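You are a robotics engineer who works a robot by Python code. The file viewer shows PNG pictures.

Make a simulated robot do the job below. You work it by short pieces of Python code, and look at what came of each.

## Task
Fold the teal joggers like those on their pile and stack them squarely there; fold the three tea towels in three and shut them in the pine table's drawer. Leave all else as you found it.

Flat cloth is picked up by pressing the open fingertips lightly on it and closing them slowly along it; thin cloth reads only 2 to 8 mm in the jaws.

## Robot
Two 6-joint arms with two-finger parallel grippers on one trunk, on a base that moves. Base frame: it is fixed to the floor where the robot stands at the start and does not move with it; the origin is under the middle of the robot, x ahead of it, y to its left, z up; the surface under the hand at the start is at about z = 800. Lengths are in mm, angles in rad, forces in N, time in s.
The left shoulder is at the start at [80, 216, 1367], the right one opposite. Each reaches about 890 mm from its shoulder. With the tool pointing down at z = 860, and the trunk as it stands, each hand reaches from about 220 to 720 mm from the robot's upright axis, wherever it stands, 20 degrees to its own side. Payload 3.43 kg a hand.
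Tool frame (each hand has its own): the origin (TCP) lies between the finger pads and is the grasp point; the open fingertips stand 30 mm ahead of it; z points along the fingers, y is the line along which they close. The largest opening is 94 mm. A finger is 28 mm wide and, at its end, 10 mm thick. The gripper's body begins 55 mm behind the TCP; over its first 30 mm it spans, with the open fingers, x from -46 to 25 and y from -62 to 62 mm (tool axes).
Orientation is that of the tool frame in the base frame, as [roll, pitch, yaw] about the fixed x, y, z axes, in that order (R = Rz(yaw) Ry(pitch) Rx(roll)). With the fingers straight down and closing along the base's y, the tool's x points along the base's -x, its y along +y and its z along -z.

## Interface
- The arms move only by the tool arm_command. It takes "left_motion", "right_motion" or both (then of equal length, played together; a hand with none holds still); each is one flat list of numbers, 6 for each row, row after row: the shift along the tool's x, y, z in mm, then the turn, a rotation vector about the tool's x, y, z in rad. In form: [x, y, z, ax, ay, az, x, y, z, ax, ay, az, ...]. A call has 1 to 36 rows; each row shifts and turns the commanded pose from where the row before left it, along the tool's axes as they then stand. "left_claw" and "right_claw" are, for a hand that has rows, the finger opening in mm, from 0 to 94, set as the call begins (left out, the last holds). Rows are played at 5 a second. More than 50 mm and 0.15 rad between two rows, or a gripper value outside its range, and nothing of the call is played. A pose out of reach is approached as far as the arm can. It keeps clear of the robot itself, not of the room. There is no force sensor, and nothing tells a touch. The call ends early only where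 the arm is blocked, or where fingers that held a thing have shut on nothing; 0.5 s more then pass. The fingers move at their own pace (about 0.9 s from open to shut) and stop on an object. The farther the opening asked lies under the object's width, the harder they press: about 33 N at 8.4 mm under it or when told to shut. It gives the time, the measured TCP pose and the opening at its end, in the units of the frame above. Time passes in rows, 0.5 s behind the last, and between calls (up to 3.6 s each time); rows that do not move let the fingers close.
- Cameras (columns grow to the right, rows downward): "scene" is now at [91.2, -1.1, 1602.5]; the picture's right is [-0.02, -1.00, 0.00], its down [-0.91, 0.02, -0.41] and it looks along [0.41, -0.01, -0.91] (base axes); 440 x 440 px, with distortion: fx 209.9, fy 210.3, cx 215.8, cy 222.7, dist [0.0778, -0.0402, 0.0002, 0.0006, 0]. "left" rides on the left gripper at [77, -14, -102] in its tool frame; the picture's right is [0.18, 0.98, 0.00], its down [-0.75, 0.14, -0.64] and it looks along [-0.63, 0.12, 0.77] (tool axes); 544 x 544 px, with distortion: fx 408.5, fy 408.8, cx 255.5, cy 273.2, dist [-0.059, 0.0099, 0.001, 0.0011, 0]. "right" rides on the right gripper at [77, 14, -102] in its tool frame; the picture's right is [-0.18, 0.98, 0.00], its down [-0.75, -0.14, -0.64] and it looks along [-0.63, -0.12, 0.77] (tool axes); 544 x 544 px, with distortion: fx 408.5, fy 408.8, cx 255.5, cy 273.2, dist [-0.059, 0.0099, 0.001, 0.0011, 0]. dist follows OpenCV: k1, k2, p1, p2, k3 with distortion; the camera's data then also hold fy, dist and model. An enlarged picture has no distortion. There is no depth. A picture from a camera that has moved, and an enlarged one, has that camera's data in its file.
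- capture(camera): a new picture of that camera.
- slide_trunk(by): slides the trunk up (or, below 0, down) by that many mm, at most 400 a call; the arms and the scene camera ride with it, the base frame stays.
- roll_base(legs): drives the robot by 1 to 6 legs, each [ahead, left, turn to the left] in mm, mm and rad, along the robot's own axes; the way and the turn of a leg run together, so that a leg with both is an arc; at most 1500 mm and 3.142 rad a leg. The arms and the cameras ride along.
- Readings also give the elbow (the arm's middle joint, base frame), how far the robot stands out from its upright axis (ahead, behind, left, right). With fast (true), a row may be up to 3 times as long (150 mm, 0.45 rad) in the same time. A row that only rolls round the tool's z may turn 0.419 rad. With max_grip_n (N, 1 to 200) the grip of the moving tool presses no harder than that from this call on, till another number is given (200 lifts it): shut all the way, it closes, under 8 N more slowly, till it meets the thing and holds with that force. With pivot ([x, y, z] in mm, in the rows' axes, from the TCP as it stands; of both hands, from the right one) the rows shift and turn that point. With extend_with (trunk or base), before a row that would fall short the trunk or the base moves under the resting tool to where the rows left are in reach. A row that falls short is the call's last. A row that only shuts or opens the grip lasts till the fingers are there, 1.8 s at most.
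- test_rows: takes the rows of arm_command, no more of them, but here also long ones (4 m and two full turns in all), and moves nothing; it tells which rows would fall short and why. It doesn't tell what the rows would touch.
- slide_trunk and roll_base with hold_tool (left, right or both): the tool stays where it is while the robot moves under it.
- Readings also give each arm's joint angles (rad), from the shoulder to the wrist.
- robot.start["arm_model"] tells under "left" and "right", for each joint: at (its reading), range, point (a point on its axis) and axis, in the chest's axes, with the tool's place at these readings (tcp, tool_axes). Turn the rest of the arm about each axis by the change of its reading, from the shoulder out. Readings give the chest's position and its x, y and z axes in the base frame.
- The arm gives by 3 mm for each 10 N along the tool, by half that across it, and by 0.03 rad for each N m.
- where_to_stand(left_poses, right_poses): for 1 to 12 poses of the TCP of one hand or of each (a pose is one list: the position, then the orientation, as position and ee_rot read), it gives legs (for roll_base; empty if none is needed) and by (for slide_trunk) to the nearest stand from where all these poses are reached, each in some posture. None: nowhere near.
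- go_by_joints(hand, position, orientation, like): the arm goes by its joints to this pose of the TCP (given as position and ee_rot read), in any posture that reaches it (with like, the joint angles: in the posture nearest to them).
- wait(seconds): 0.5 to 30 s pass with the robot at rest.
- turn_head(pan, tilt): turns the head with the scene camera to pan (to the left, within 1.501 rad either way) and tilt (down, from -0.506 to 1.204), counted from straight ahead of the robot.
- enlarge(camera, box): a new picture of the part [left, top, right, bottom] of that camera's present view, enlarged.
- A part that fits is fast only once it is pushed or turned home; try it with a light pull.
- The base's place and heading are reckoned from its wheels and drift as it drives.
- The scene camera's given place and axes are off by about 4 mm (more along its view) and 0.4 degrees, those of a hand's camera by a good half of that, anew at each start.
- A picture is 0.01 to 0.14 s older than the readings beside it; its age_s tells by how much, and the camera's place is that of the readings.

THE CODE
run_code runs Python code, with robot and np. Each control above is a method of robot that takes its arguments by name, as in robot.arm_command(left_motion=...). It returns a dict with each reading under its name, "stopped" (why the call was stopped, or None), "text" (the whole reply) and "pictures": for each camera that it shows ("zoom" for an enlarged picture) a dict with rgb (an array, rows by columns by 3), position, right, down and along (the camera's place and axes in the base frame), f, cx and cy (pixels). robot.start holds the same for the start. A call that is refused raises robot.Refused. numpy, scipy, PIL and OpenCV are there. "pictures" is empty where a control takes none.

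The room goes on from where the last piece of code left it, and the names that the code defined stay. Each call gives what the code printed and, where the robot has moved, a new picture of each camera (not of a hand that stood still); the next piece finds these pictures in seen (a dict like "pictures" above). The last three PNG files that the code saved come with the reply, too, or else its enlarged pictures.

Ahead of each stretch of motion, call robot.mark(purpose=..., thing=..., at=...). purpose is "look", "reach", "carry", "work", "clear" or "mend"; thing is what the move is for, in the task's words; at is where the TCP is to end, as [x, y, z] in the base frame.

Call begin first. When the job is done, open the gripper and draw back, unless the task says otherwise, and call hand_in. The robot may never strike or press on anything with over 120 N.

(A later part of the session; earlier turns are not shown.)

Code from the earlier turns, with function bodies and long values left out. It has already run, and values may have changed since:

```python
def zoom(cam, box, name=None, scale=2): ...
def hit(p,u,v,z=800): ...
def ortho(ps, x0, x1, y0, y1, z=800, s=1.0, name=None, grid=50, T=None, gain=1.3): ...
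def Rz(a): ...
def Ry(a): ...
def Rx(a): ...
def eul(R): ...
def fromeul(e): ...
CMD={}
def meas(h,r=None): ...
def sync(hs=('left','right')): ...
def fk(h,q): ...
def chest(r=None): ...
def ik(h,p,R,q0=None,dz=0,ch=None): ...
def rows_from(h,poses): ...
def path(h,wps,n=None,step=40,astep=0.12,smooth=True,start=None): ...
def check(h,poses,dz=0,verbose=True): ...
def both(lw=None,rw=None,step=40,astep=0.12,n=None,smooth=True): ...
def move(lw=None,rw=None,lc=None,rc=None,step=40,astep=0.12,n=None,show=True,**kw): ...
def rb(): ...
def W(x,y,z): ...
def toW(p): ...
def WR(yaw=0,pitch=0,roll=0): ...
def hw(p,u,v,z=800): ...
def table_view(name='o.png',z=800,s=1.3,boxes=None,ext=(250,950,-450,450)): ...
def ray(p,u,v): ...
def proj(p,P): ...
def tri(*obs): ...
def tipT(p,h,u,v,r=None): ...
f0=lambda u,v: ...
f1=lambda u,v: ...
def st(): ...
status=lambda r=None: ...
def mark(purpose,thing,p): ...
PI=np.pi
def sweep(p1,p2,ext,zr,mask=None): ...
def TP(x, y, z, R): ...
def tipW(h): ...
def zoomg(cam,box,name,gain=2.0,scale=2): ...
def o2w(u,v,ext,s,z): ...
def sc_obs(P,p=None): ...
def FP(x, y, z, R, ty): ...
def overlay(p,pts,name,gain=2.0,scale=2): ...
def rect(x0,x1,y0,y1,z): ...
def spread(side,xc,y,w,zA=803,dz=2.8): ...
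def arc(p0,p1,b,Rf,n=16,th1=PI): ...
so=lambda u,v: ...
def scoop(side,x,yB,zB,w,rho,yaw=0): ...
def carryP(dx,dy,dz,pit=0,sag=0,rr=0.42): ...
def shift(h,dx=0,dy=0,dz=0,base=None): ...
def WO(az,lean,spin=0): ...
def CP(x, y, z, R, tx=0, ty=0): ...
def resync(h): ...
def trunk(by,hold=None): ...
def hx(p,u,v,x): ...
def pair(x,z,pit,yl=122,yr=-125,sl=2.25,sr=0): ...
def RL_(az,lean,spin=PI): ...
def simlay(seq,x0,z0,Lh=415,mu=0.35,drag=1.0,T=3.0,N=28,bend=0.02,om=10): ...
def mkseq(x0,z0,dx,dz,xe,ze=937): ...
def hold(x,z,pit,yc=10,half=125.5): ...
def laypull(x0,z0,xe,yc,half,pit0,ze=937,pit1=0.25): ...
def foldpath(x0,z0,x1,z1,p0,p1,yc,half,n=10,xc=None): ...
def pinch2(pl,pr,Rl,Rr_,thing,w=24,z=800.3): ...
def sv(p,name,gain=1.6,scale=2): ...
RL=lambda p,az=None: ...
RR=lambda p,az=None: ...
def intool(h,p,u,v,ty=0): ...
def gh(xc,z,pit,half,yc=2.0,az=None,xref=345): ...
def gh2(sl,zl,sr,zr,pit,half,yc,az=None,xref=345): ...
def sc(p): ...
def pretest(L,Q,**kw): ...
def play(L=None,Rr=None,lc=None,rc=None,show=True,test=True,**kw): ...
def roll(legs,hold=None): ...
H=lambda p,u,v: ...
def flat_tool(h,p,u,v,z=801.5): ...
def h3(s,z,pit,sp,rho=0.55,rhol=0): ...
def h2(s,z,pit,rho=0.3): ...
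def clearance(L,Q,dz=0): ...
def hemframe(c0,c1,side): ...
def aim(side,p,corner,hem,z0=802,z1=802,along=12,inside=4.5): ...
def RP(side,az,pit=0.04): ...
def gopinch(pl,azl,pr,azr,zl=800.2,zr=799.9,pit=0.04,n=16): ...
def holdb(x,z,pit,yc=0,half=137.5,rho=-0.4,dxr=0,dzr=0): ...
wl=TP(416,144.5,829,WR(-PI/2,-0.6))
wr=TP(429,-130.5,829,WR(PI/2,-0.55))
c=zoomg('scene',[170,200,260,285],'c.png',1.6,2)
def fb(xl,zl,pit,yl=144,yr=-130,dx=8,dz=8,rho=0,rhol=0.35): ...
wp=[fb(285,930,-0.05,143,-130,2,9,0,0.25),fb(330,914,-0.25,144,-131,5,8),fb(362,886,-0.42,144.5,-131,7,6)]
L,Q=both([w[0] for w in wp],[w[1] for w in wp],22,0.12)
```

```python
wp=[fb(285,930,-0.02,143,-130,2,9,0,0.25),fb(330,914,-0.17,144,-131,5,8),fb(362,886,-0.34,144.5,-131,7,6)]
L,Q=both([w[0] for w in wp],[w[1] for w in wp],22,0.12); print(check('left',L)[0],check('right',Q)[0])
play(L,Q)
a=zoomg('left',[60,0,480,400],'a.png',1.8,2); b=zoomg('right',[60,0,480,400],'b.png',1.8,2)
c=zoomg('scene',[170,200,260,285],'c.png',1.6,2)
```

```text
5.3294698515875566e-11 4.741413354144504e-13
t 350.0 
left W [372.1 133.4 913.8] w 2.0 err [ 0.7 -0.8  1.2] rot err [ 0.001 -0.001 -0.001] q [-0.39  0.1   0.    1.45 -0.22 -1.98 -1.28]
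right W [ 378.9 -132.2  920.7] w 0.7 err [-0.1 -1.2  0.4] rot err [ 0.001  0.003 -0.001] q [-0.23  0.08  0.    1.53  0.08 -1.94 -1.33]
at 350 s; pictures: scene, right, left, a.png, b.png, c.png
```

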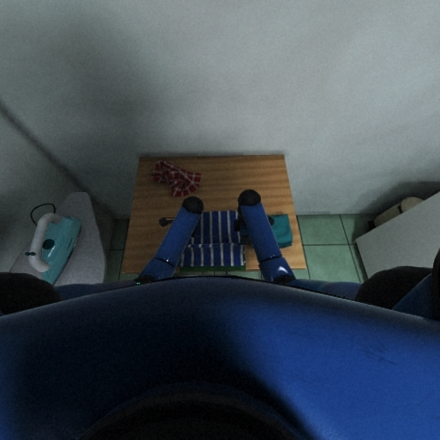

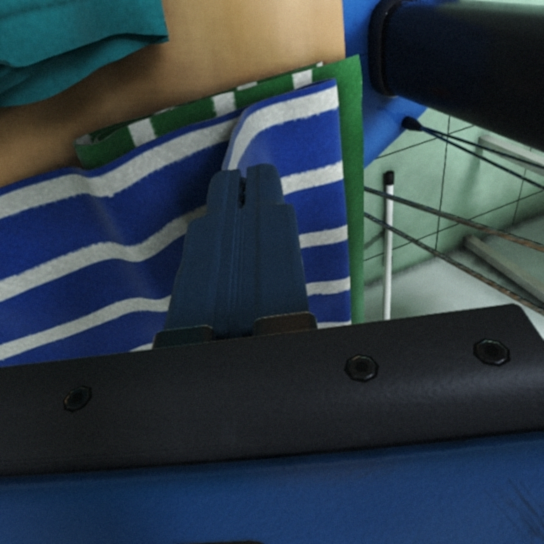

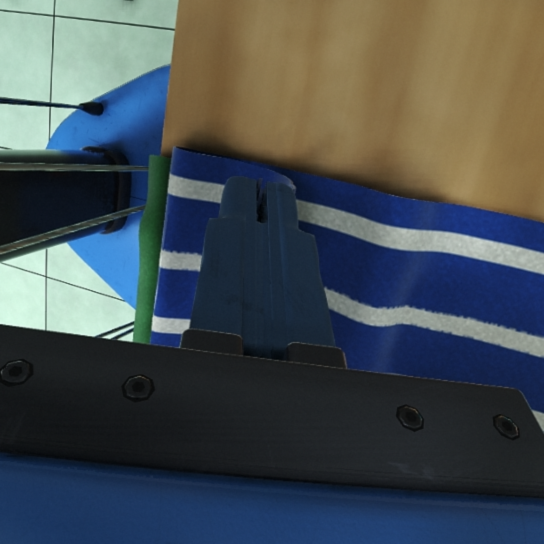

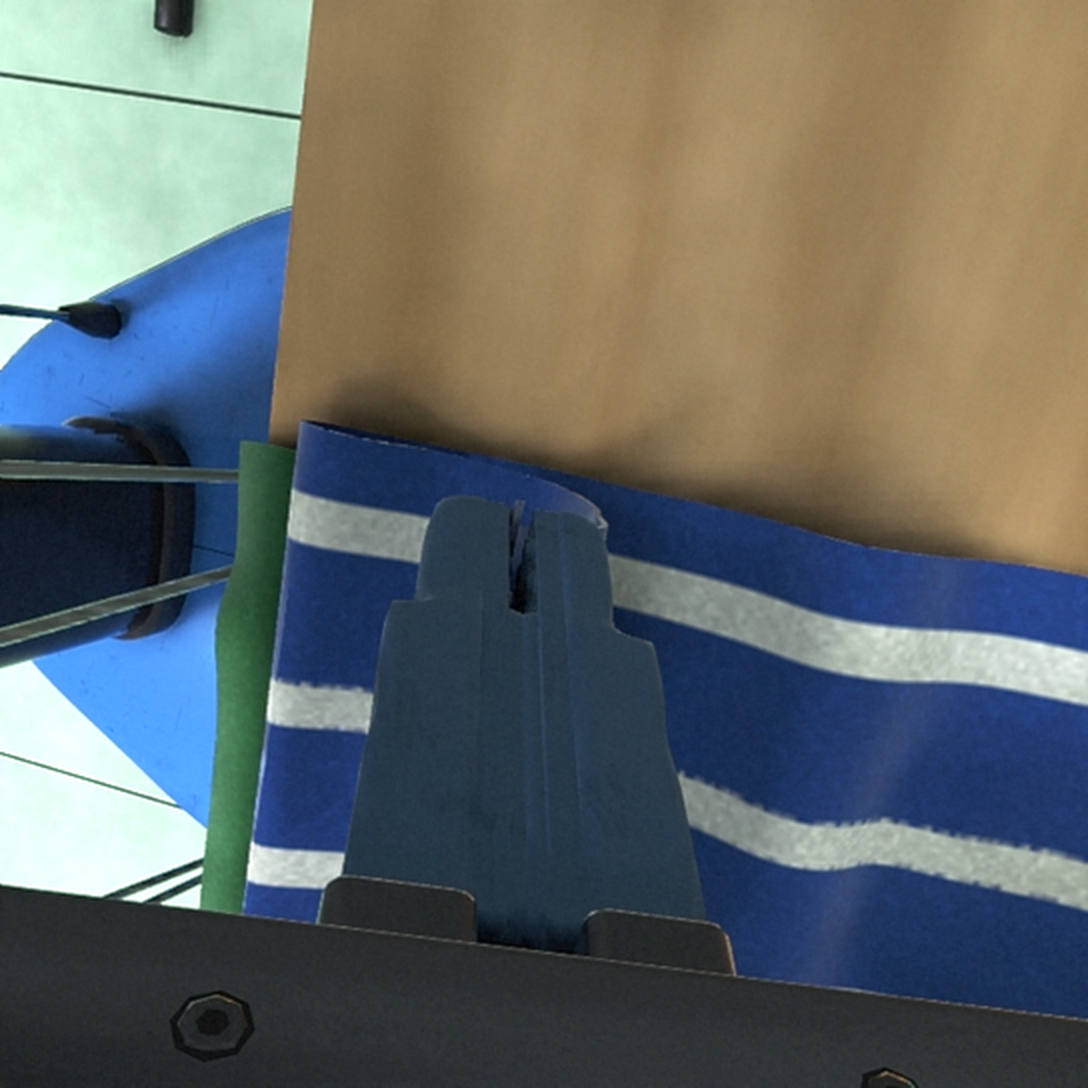

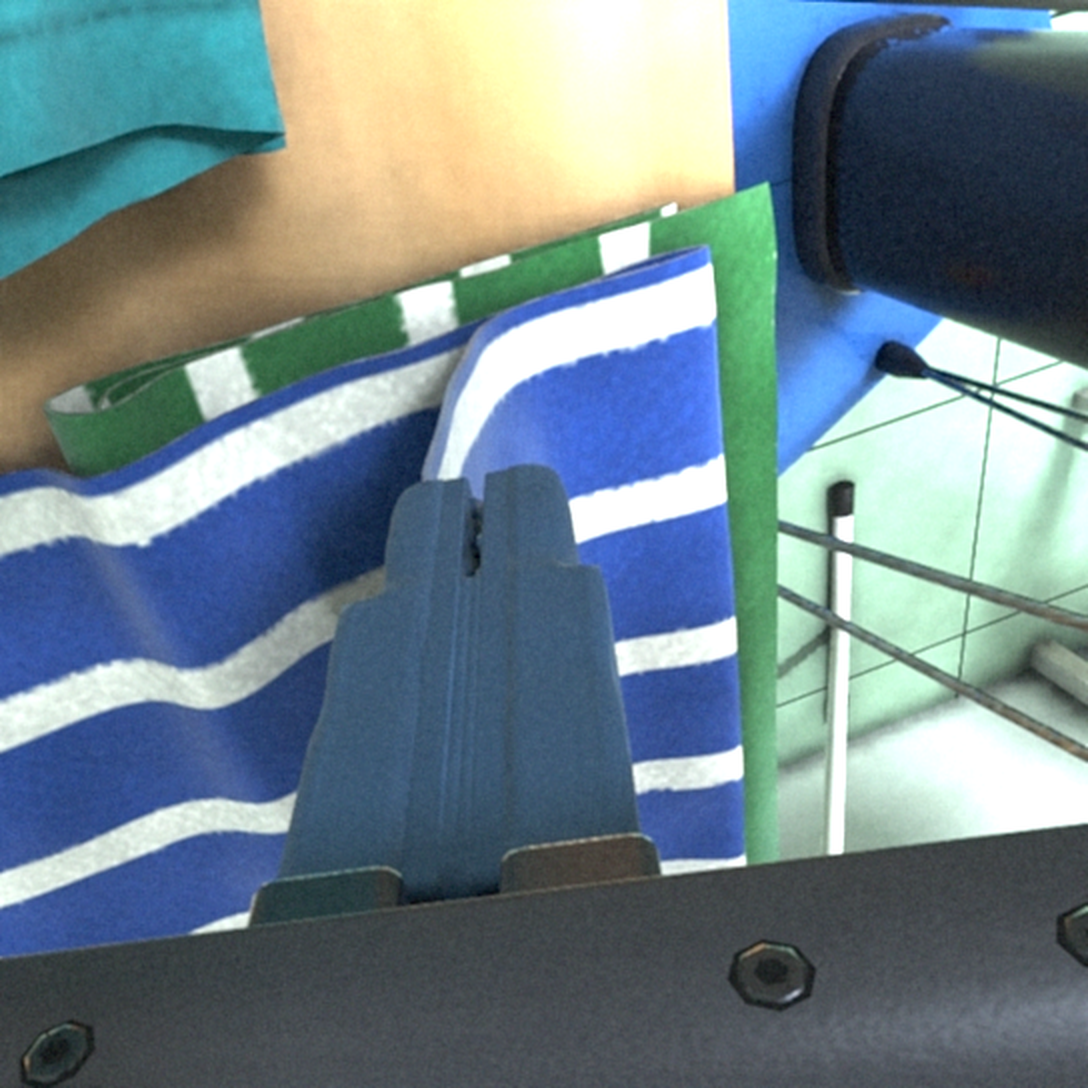

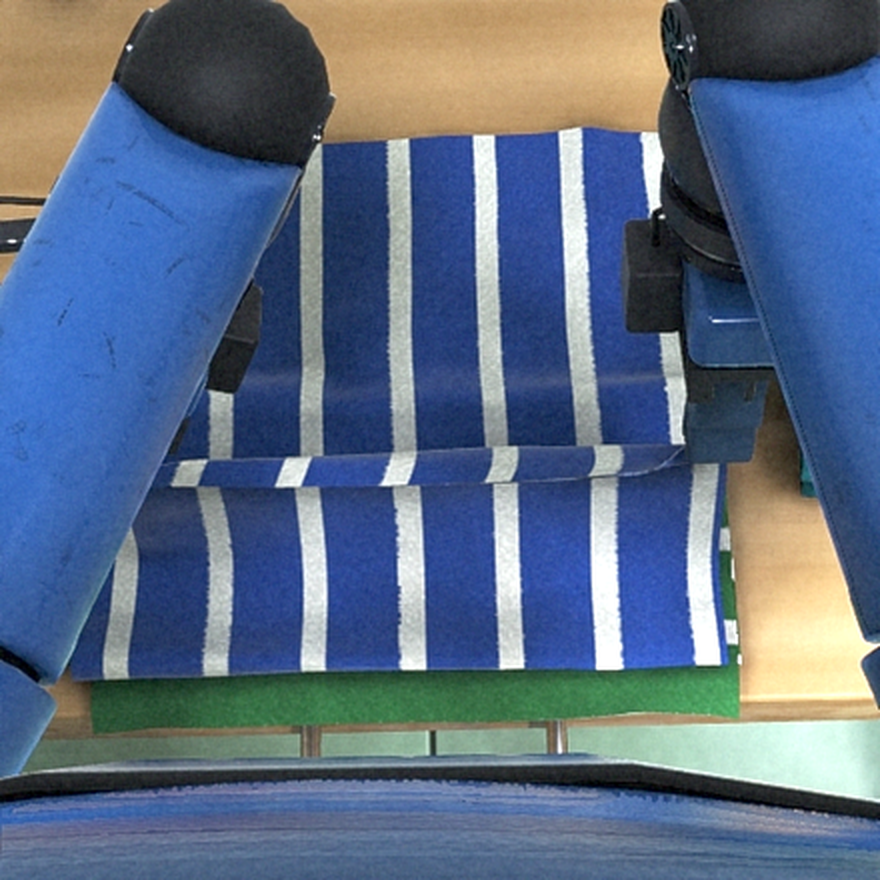

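```python
wp=[fb(395,866,-0.36,144.5,-131,7,4,0,0.25),fb(419,845,-0.35,144.5,-130.5,6,3,0,0.15),fb(414,836,-0.2,144.5,-130.5,4,2,0,0.1)]
mark('work','blue tea towel',wp[-1][1][0])
move([w[0] for w in wp],[w[1] for w in wp],step=14)
a=zoomg('left',[60,0,480,400],'a.png',1.8,2); b=zoomg('right',[60,0,480,400],'b.png',1.8,2)
c=zoomg('scene',[170,200,260,285],'c.png',1.6,2)
```

```text
t 352.2 
left W [420.7 140.7 866.6] w 2.0 err [ 0.8 -0.8  1.3] rot err [-0.004  0.001 -0.001] q [-0.23  0.13  0.    1.32 -0.05 -1.66 -1.34]
right W [ 423.6 -132.   867.9] w 0.7 err [-0.4 -1.5  0.5] rot err [ 0.004 -0.002  0.002] q [-0.22  0.14  0.    1.31  0.04 -1.64 -1.36]
at 352 s; pictures: scene, right, left, a.png, b.png, c.png
```

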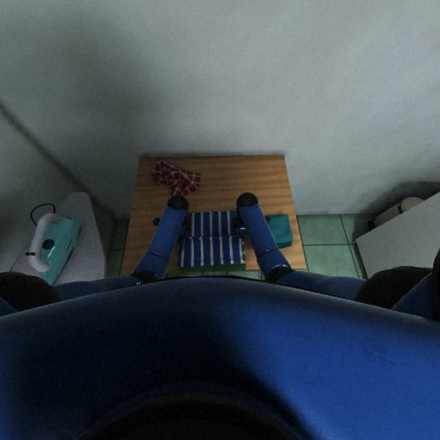

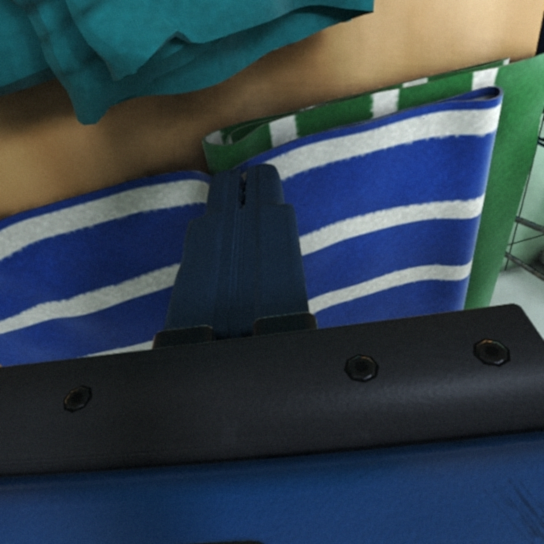

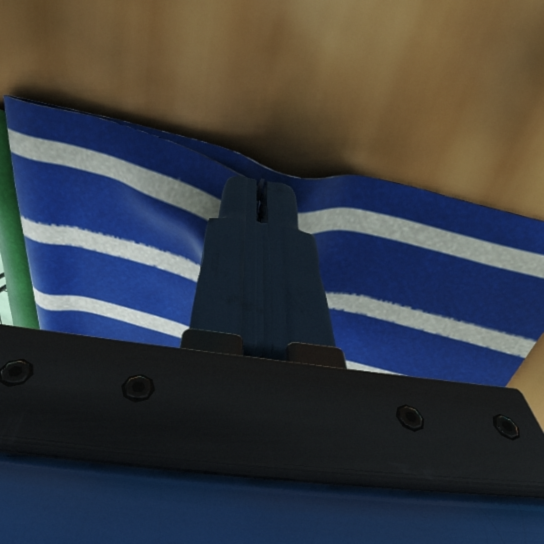

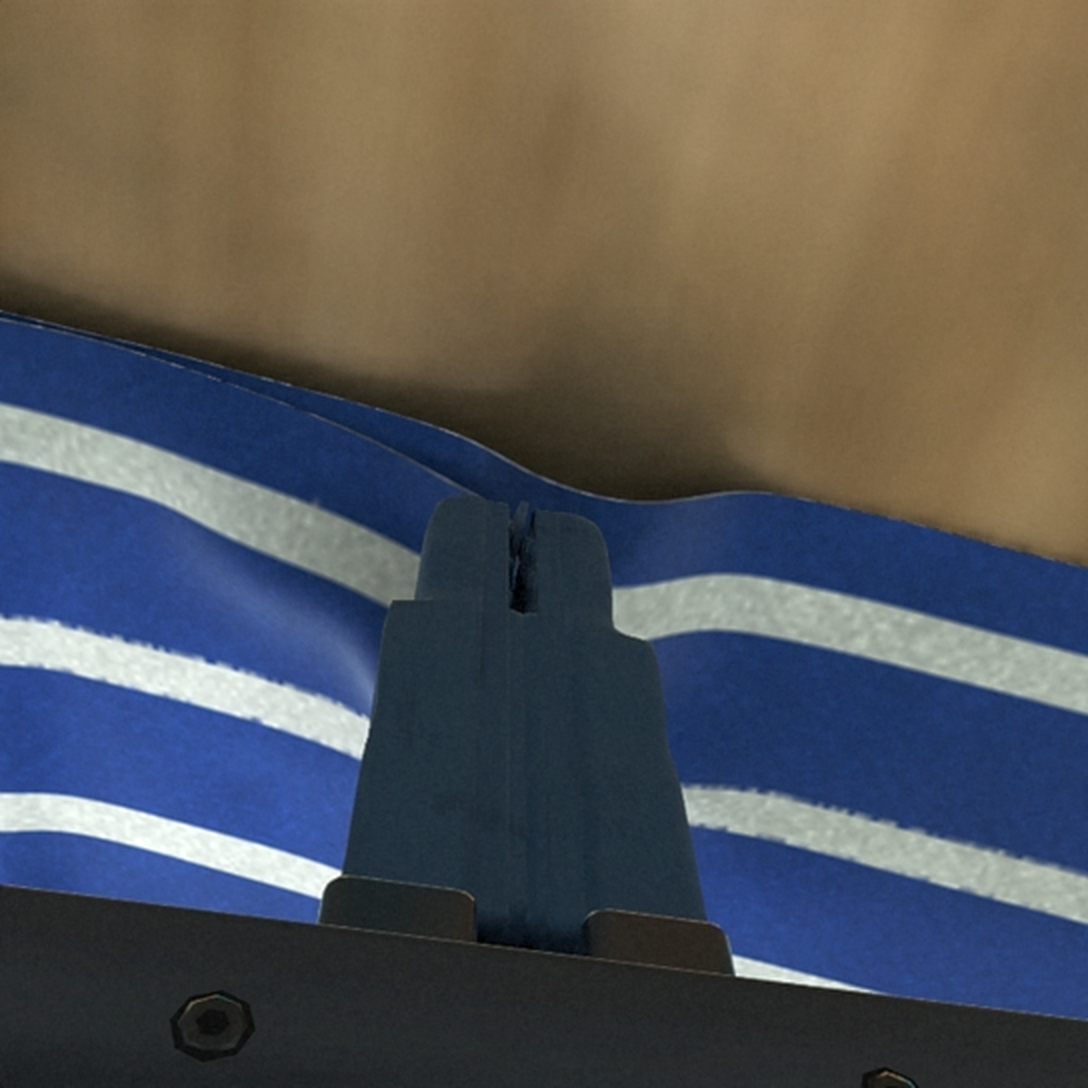

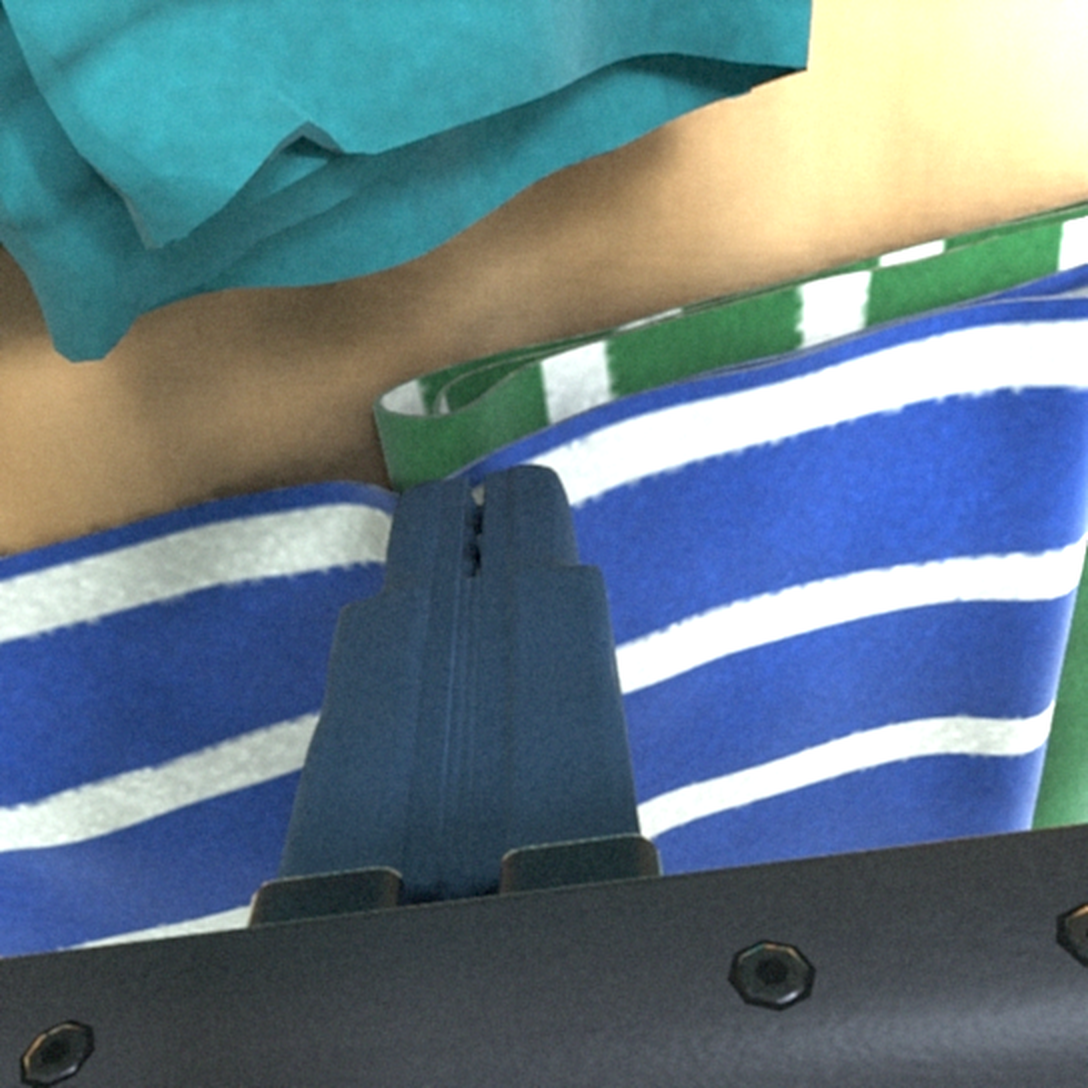

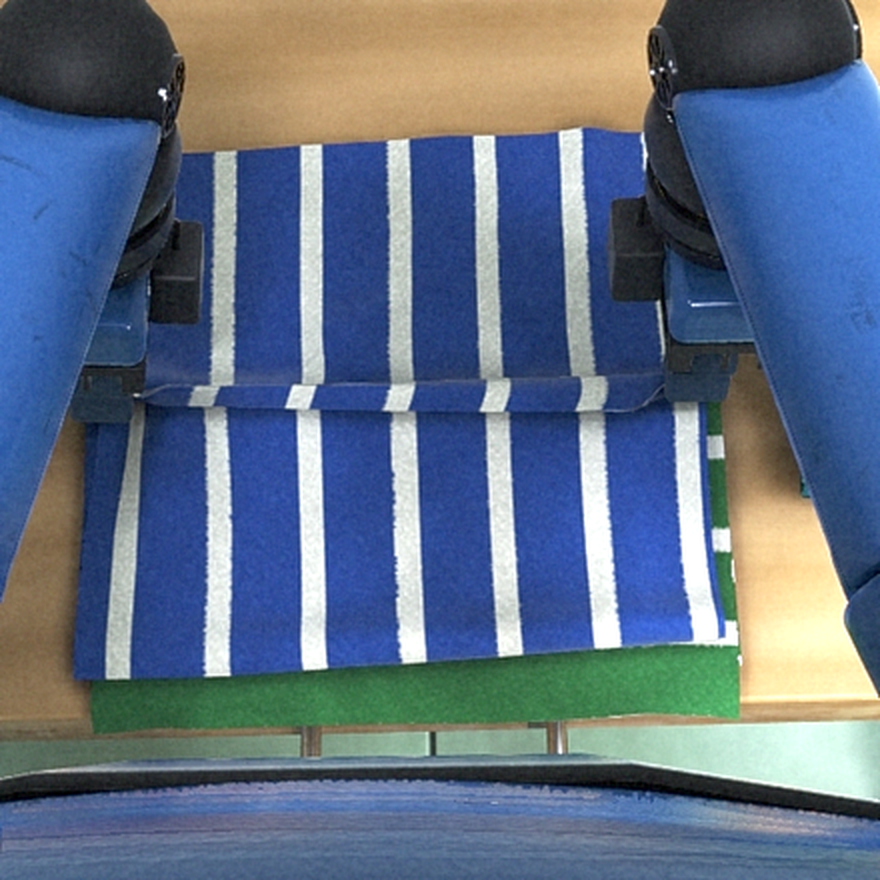

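```python
mark('clear','blue tea towel',W(560,-110,880))
play([CMD['left']],[CMD['right']],lc=22,rc=22,max_grip_n=200,show=False)
move([TP(414,146,862,WR(-PI/2,-0.15)),TP(480,146,872,WR(-PI/2,0)),TP(552,144,850,WR(-PI/2,0.02))],[TP(418,-131,864,WR(PI/2,-0.15)),TP(485,-125,874,WR(PI/2,0)),TP(562,-118,850,WR(PI/2,0.02))],step=32)
a=zoomg('left',[0,0,544,400],'a.png',1.8,2); b=zoomg('right',[0,0,544,400],'b.png',1.8,2)
c=zoomg('scene',[170,200,260,285],'c.png',1.6,2)
```

```text
t 355.9 
left W [552.3 142.5 879.5] w 22.0 err [ 0.9 -1.5 -0.5] rot err [-0.002  0.003 -0.002] q [-0.14  0.38  0.    1.02  0.   -1.38 -1.42]
right W [ 562.  -118.7  879.4] w 21.8 err [ 0.6 -0.7 -0.6] rot err [-0.002  0.005  0.002] q [-0.21  0.45  0.    0.91 -0.01 -1.34 -1.37]
at 356 s; pictures: scene, right, left, a.png, b.png, c.png
```

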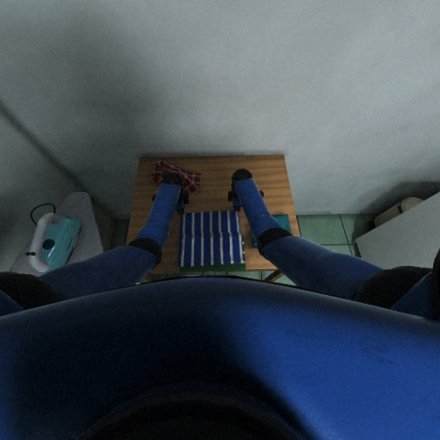

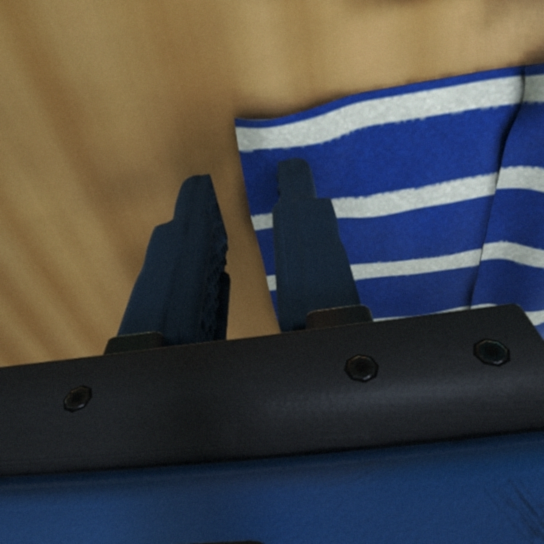

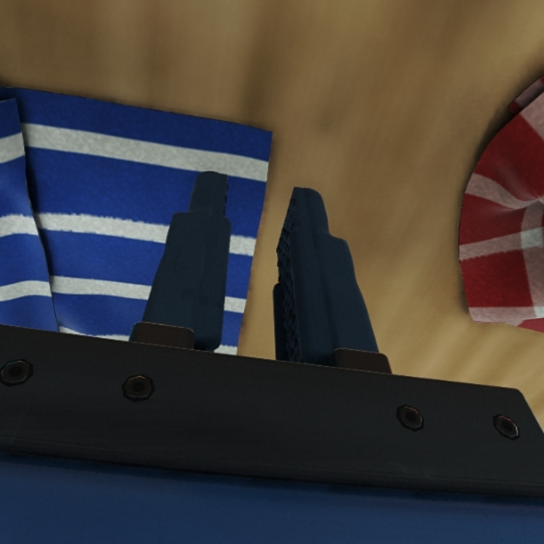

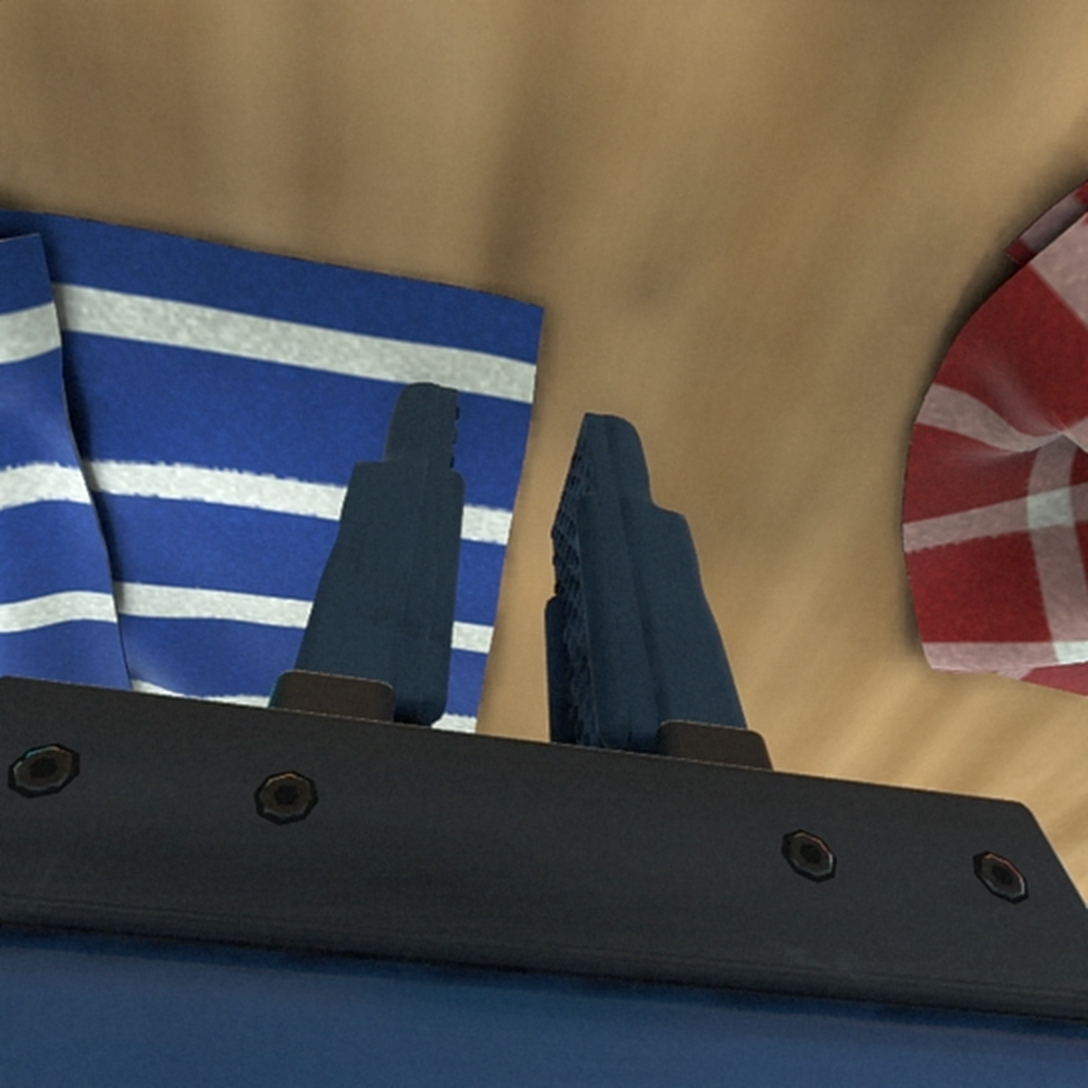

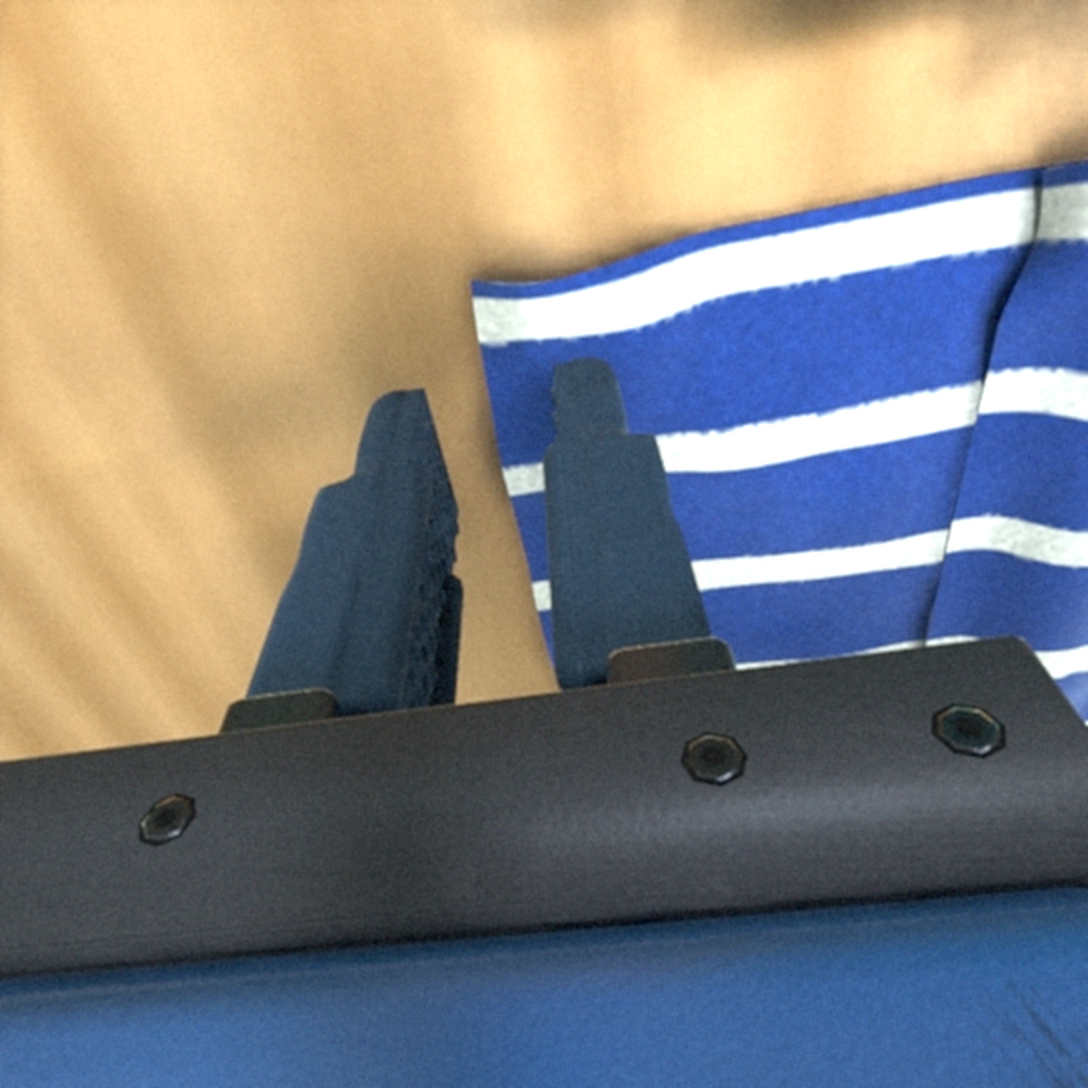

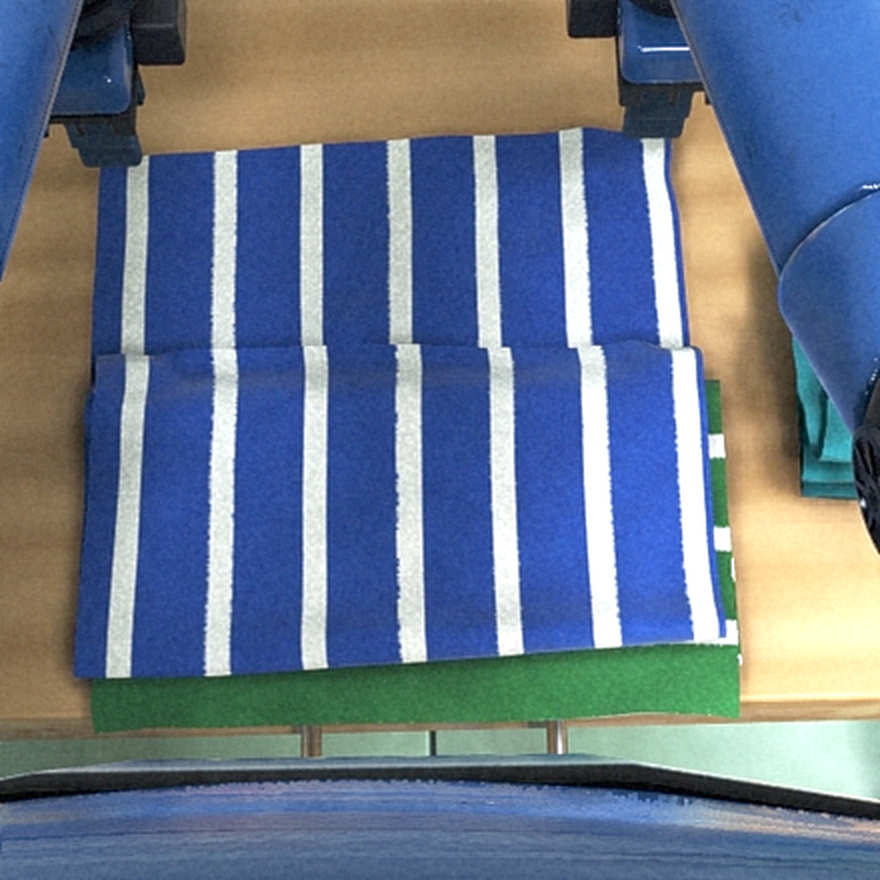

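```python
def aimfar(side,p,corner,hem,z0=802,z1=802,along=12,inside=5):
    c0=hw(p,corner[0]/2,corner[1]/2,z0)[:2]; c1=hw(p,hem[0]/2,hem[1]/2,z1)[:2]
    e=(c1-c0)/np.linalg.norm(c1-c0); n=np.array([e[1],-e[0]]) if side=='left' else np.array([-e[1],e[0]])
    pt=c0+along*e+inside*n; az=np.arctan2(-n[1],-n[0]); print(side,c0,round(az,3),pt.round(1)); return pt,az
pl_,azl=aimfar('left',a,(543,307),(505,560)); pr_,azr=aimfar('right',b,(472,280),(520,520),805,802)
print('inner hem',hw(a,40/2,234/2,816),hw(b,1043/2,168/2,814))
mark('reach','blue tea towel',W(*pr_,831))
move([TP(*pl_,812,RP('left',azl,-0.02))],[TP(*pr_,812,RP('right',azr,-0.02))],lc=23,rc=23,step=18)
a=zoomg('left',[130,60,390,320],'a.png',2.0,2); b=zoomg('right',[130,60,390,320],'b.png',2.0,2)
```

```text
left [558.5 153.9] 0.064 [554.3 141.6]
right [ 568.1 -137.9] -0.019 [ 563.3 -125.8]
inner hem [454.7 155.6 816. ] [ 453.5 -142.3  814. ]
t 357.1 
left W [555.2 140.4 841.7] w 22.0 err [ 0.4 -1.2 -0.3] rot err [ 0.     0.003 -0.005] q [-0.14  0.5   0.    0.7   0.   -1.22 -1.36]
right W [ 563.7 -127.2  842. ] w 21.8 err [-0.2 -1.4  0. ] rot err [-0.004 -0.003  0.004] q [-0.19  0.58  0.    0.56  0.   -1.15 -1.37]
at 357 s; pictures: scene, right, left, a.png, b.png
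```

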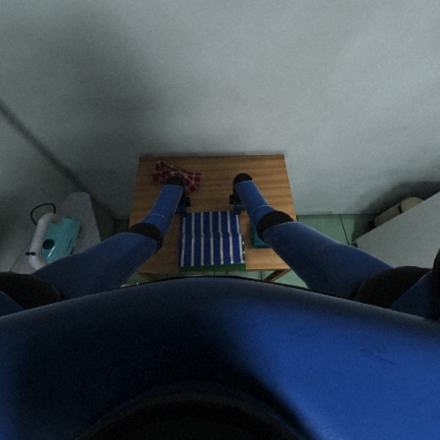

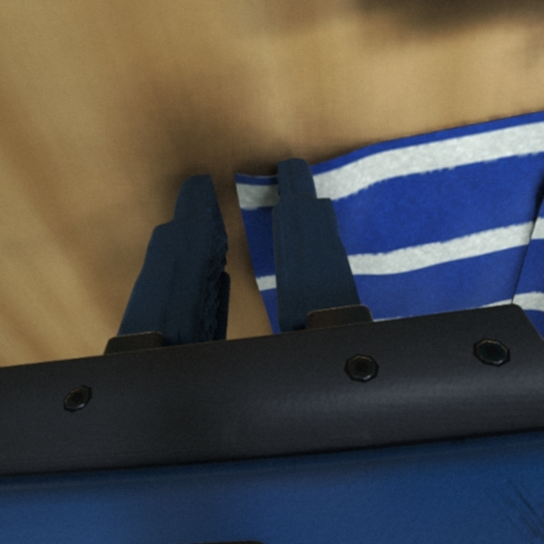

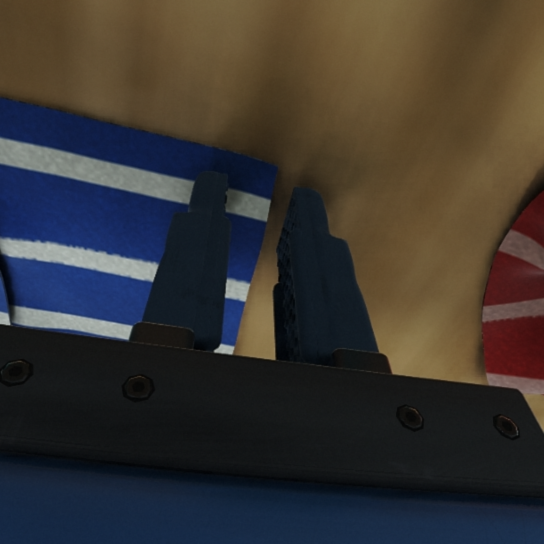

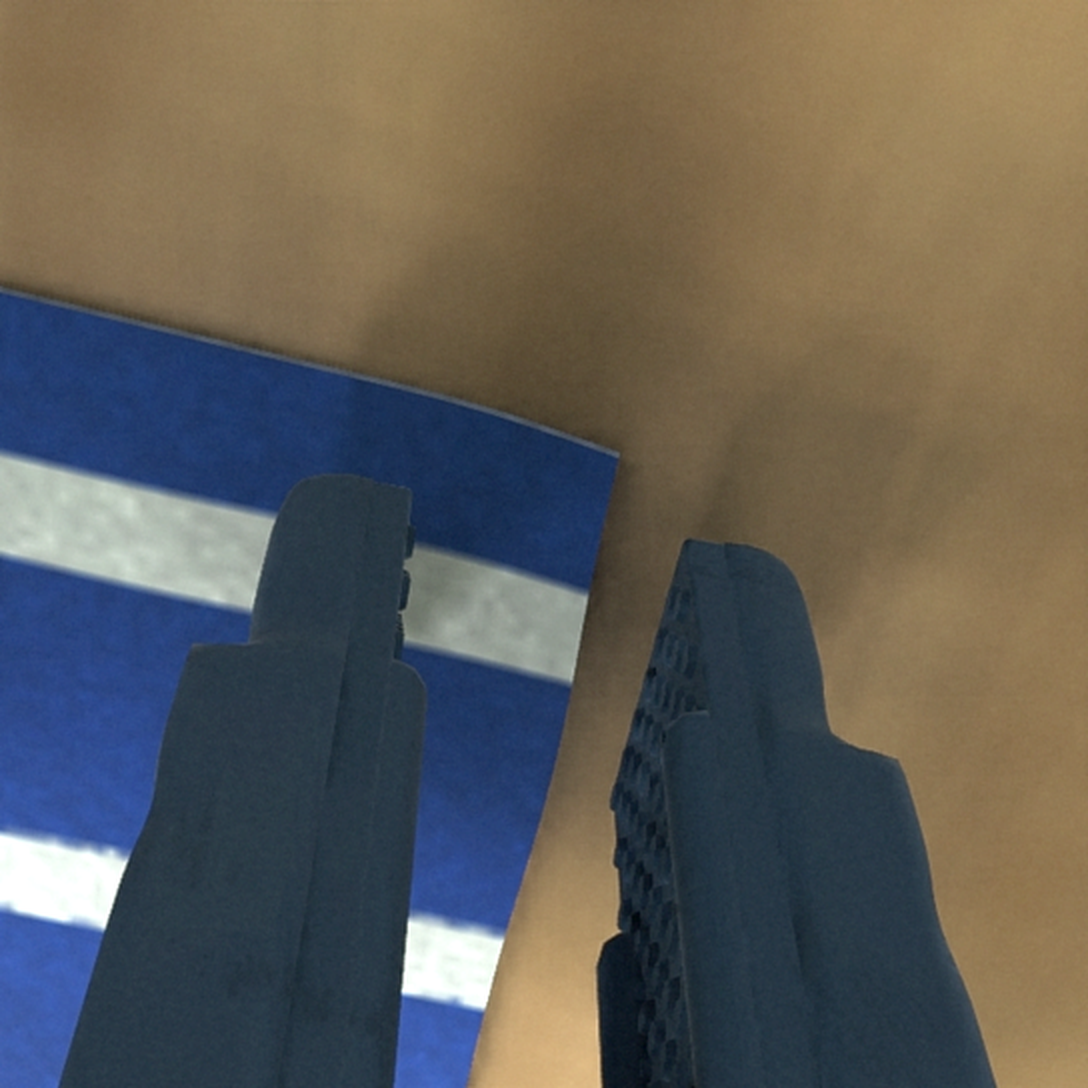

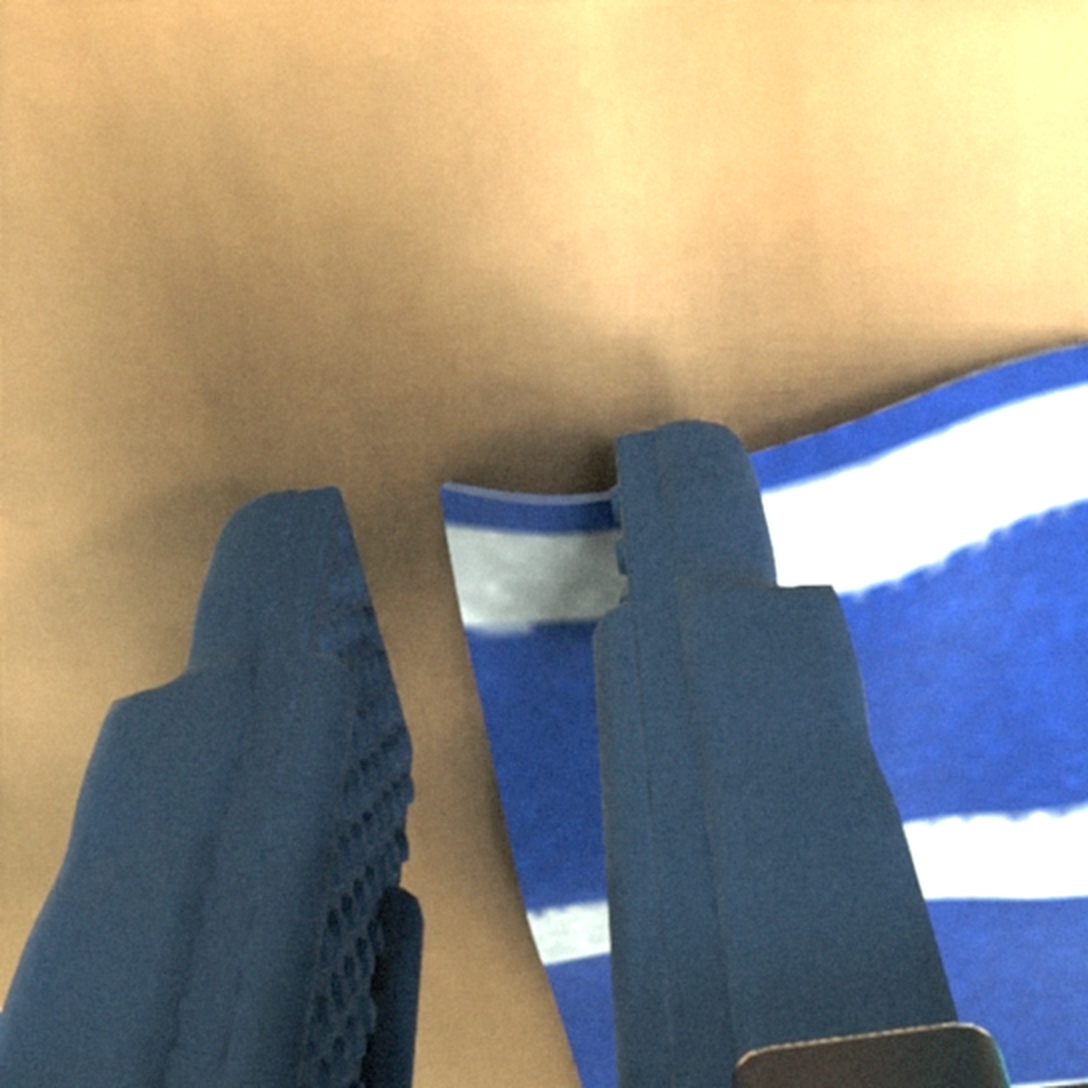

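```python
print(flat_tool('left',a,620,455,802),flat_tool('left',a,560,750,802),flat_tool('right',b,442,483,806),flat_tool('right',b,500,800,803))
mark('work','blue tea towel',W(*pr_,831))
gopinch(pl_+[-1,0],azl,pr_+[-3.5,0.5],azr,zl=800.3,zr=800.2,pit=-0.02)
a=zoomg('left',[130,60,390,320],'a.png',2.0,2); b=zoomg('right',[130,60,390,320],'b.png',2.0,2)
```

```text
[13.2  5.5 39.6] [-19.4   6.7  39.6] [11.9 -4.8 36. ] [-25.7  -7.   38.8]
t 358.0 
left W [554.4 140.6 831.8] w 22.0 err [ 0.5 -1.1  1.5] rot err [ 0.     0.003 -0.005] q [-0.14  0.52  0.    0.62  0.   -1.16 -1.36]
right W [ 560.9 -126.1  831.6] w 21.8 err [ 0.5 -0.8  1.4] rot err [-0.004 -0.002  0.004] q [-0.19  0.61  0.    0.45  0.   -1.08 -1.37]
t 359.9 
left W [554.6 140.2 832. ] w 0.0 err [ 0.7 -1.4  1.7] rot err [-0.004 -0.007 -0.003] q [-0.14  0.52  0.    0.63  0.01 -1.16 -1.36]
right W [ 561.6 -125.8  833.1] w 1.4 err [ 1.2 -0.5  2.9] rot err [-0.    -0.     0.002] q [-0.19  0.62  0.    0.43  0.   -1.08 -1.37]
at 360 s; pictures: scene, right, left, a.png, b.png
```

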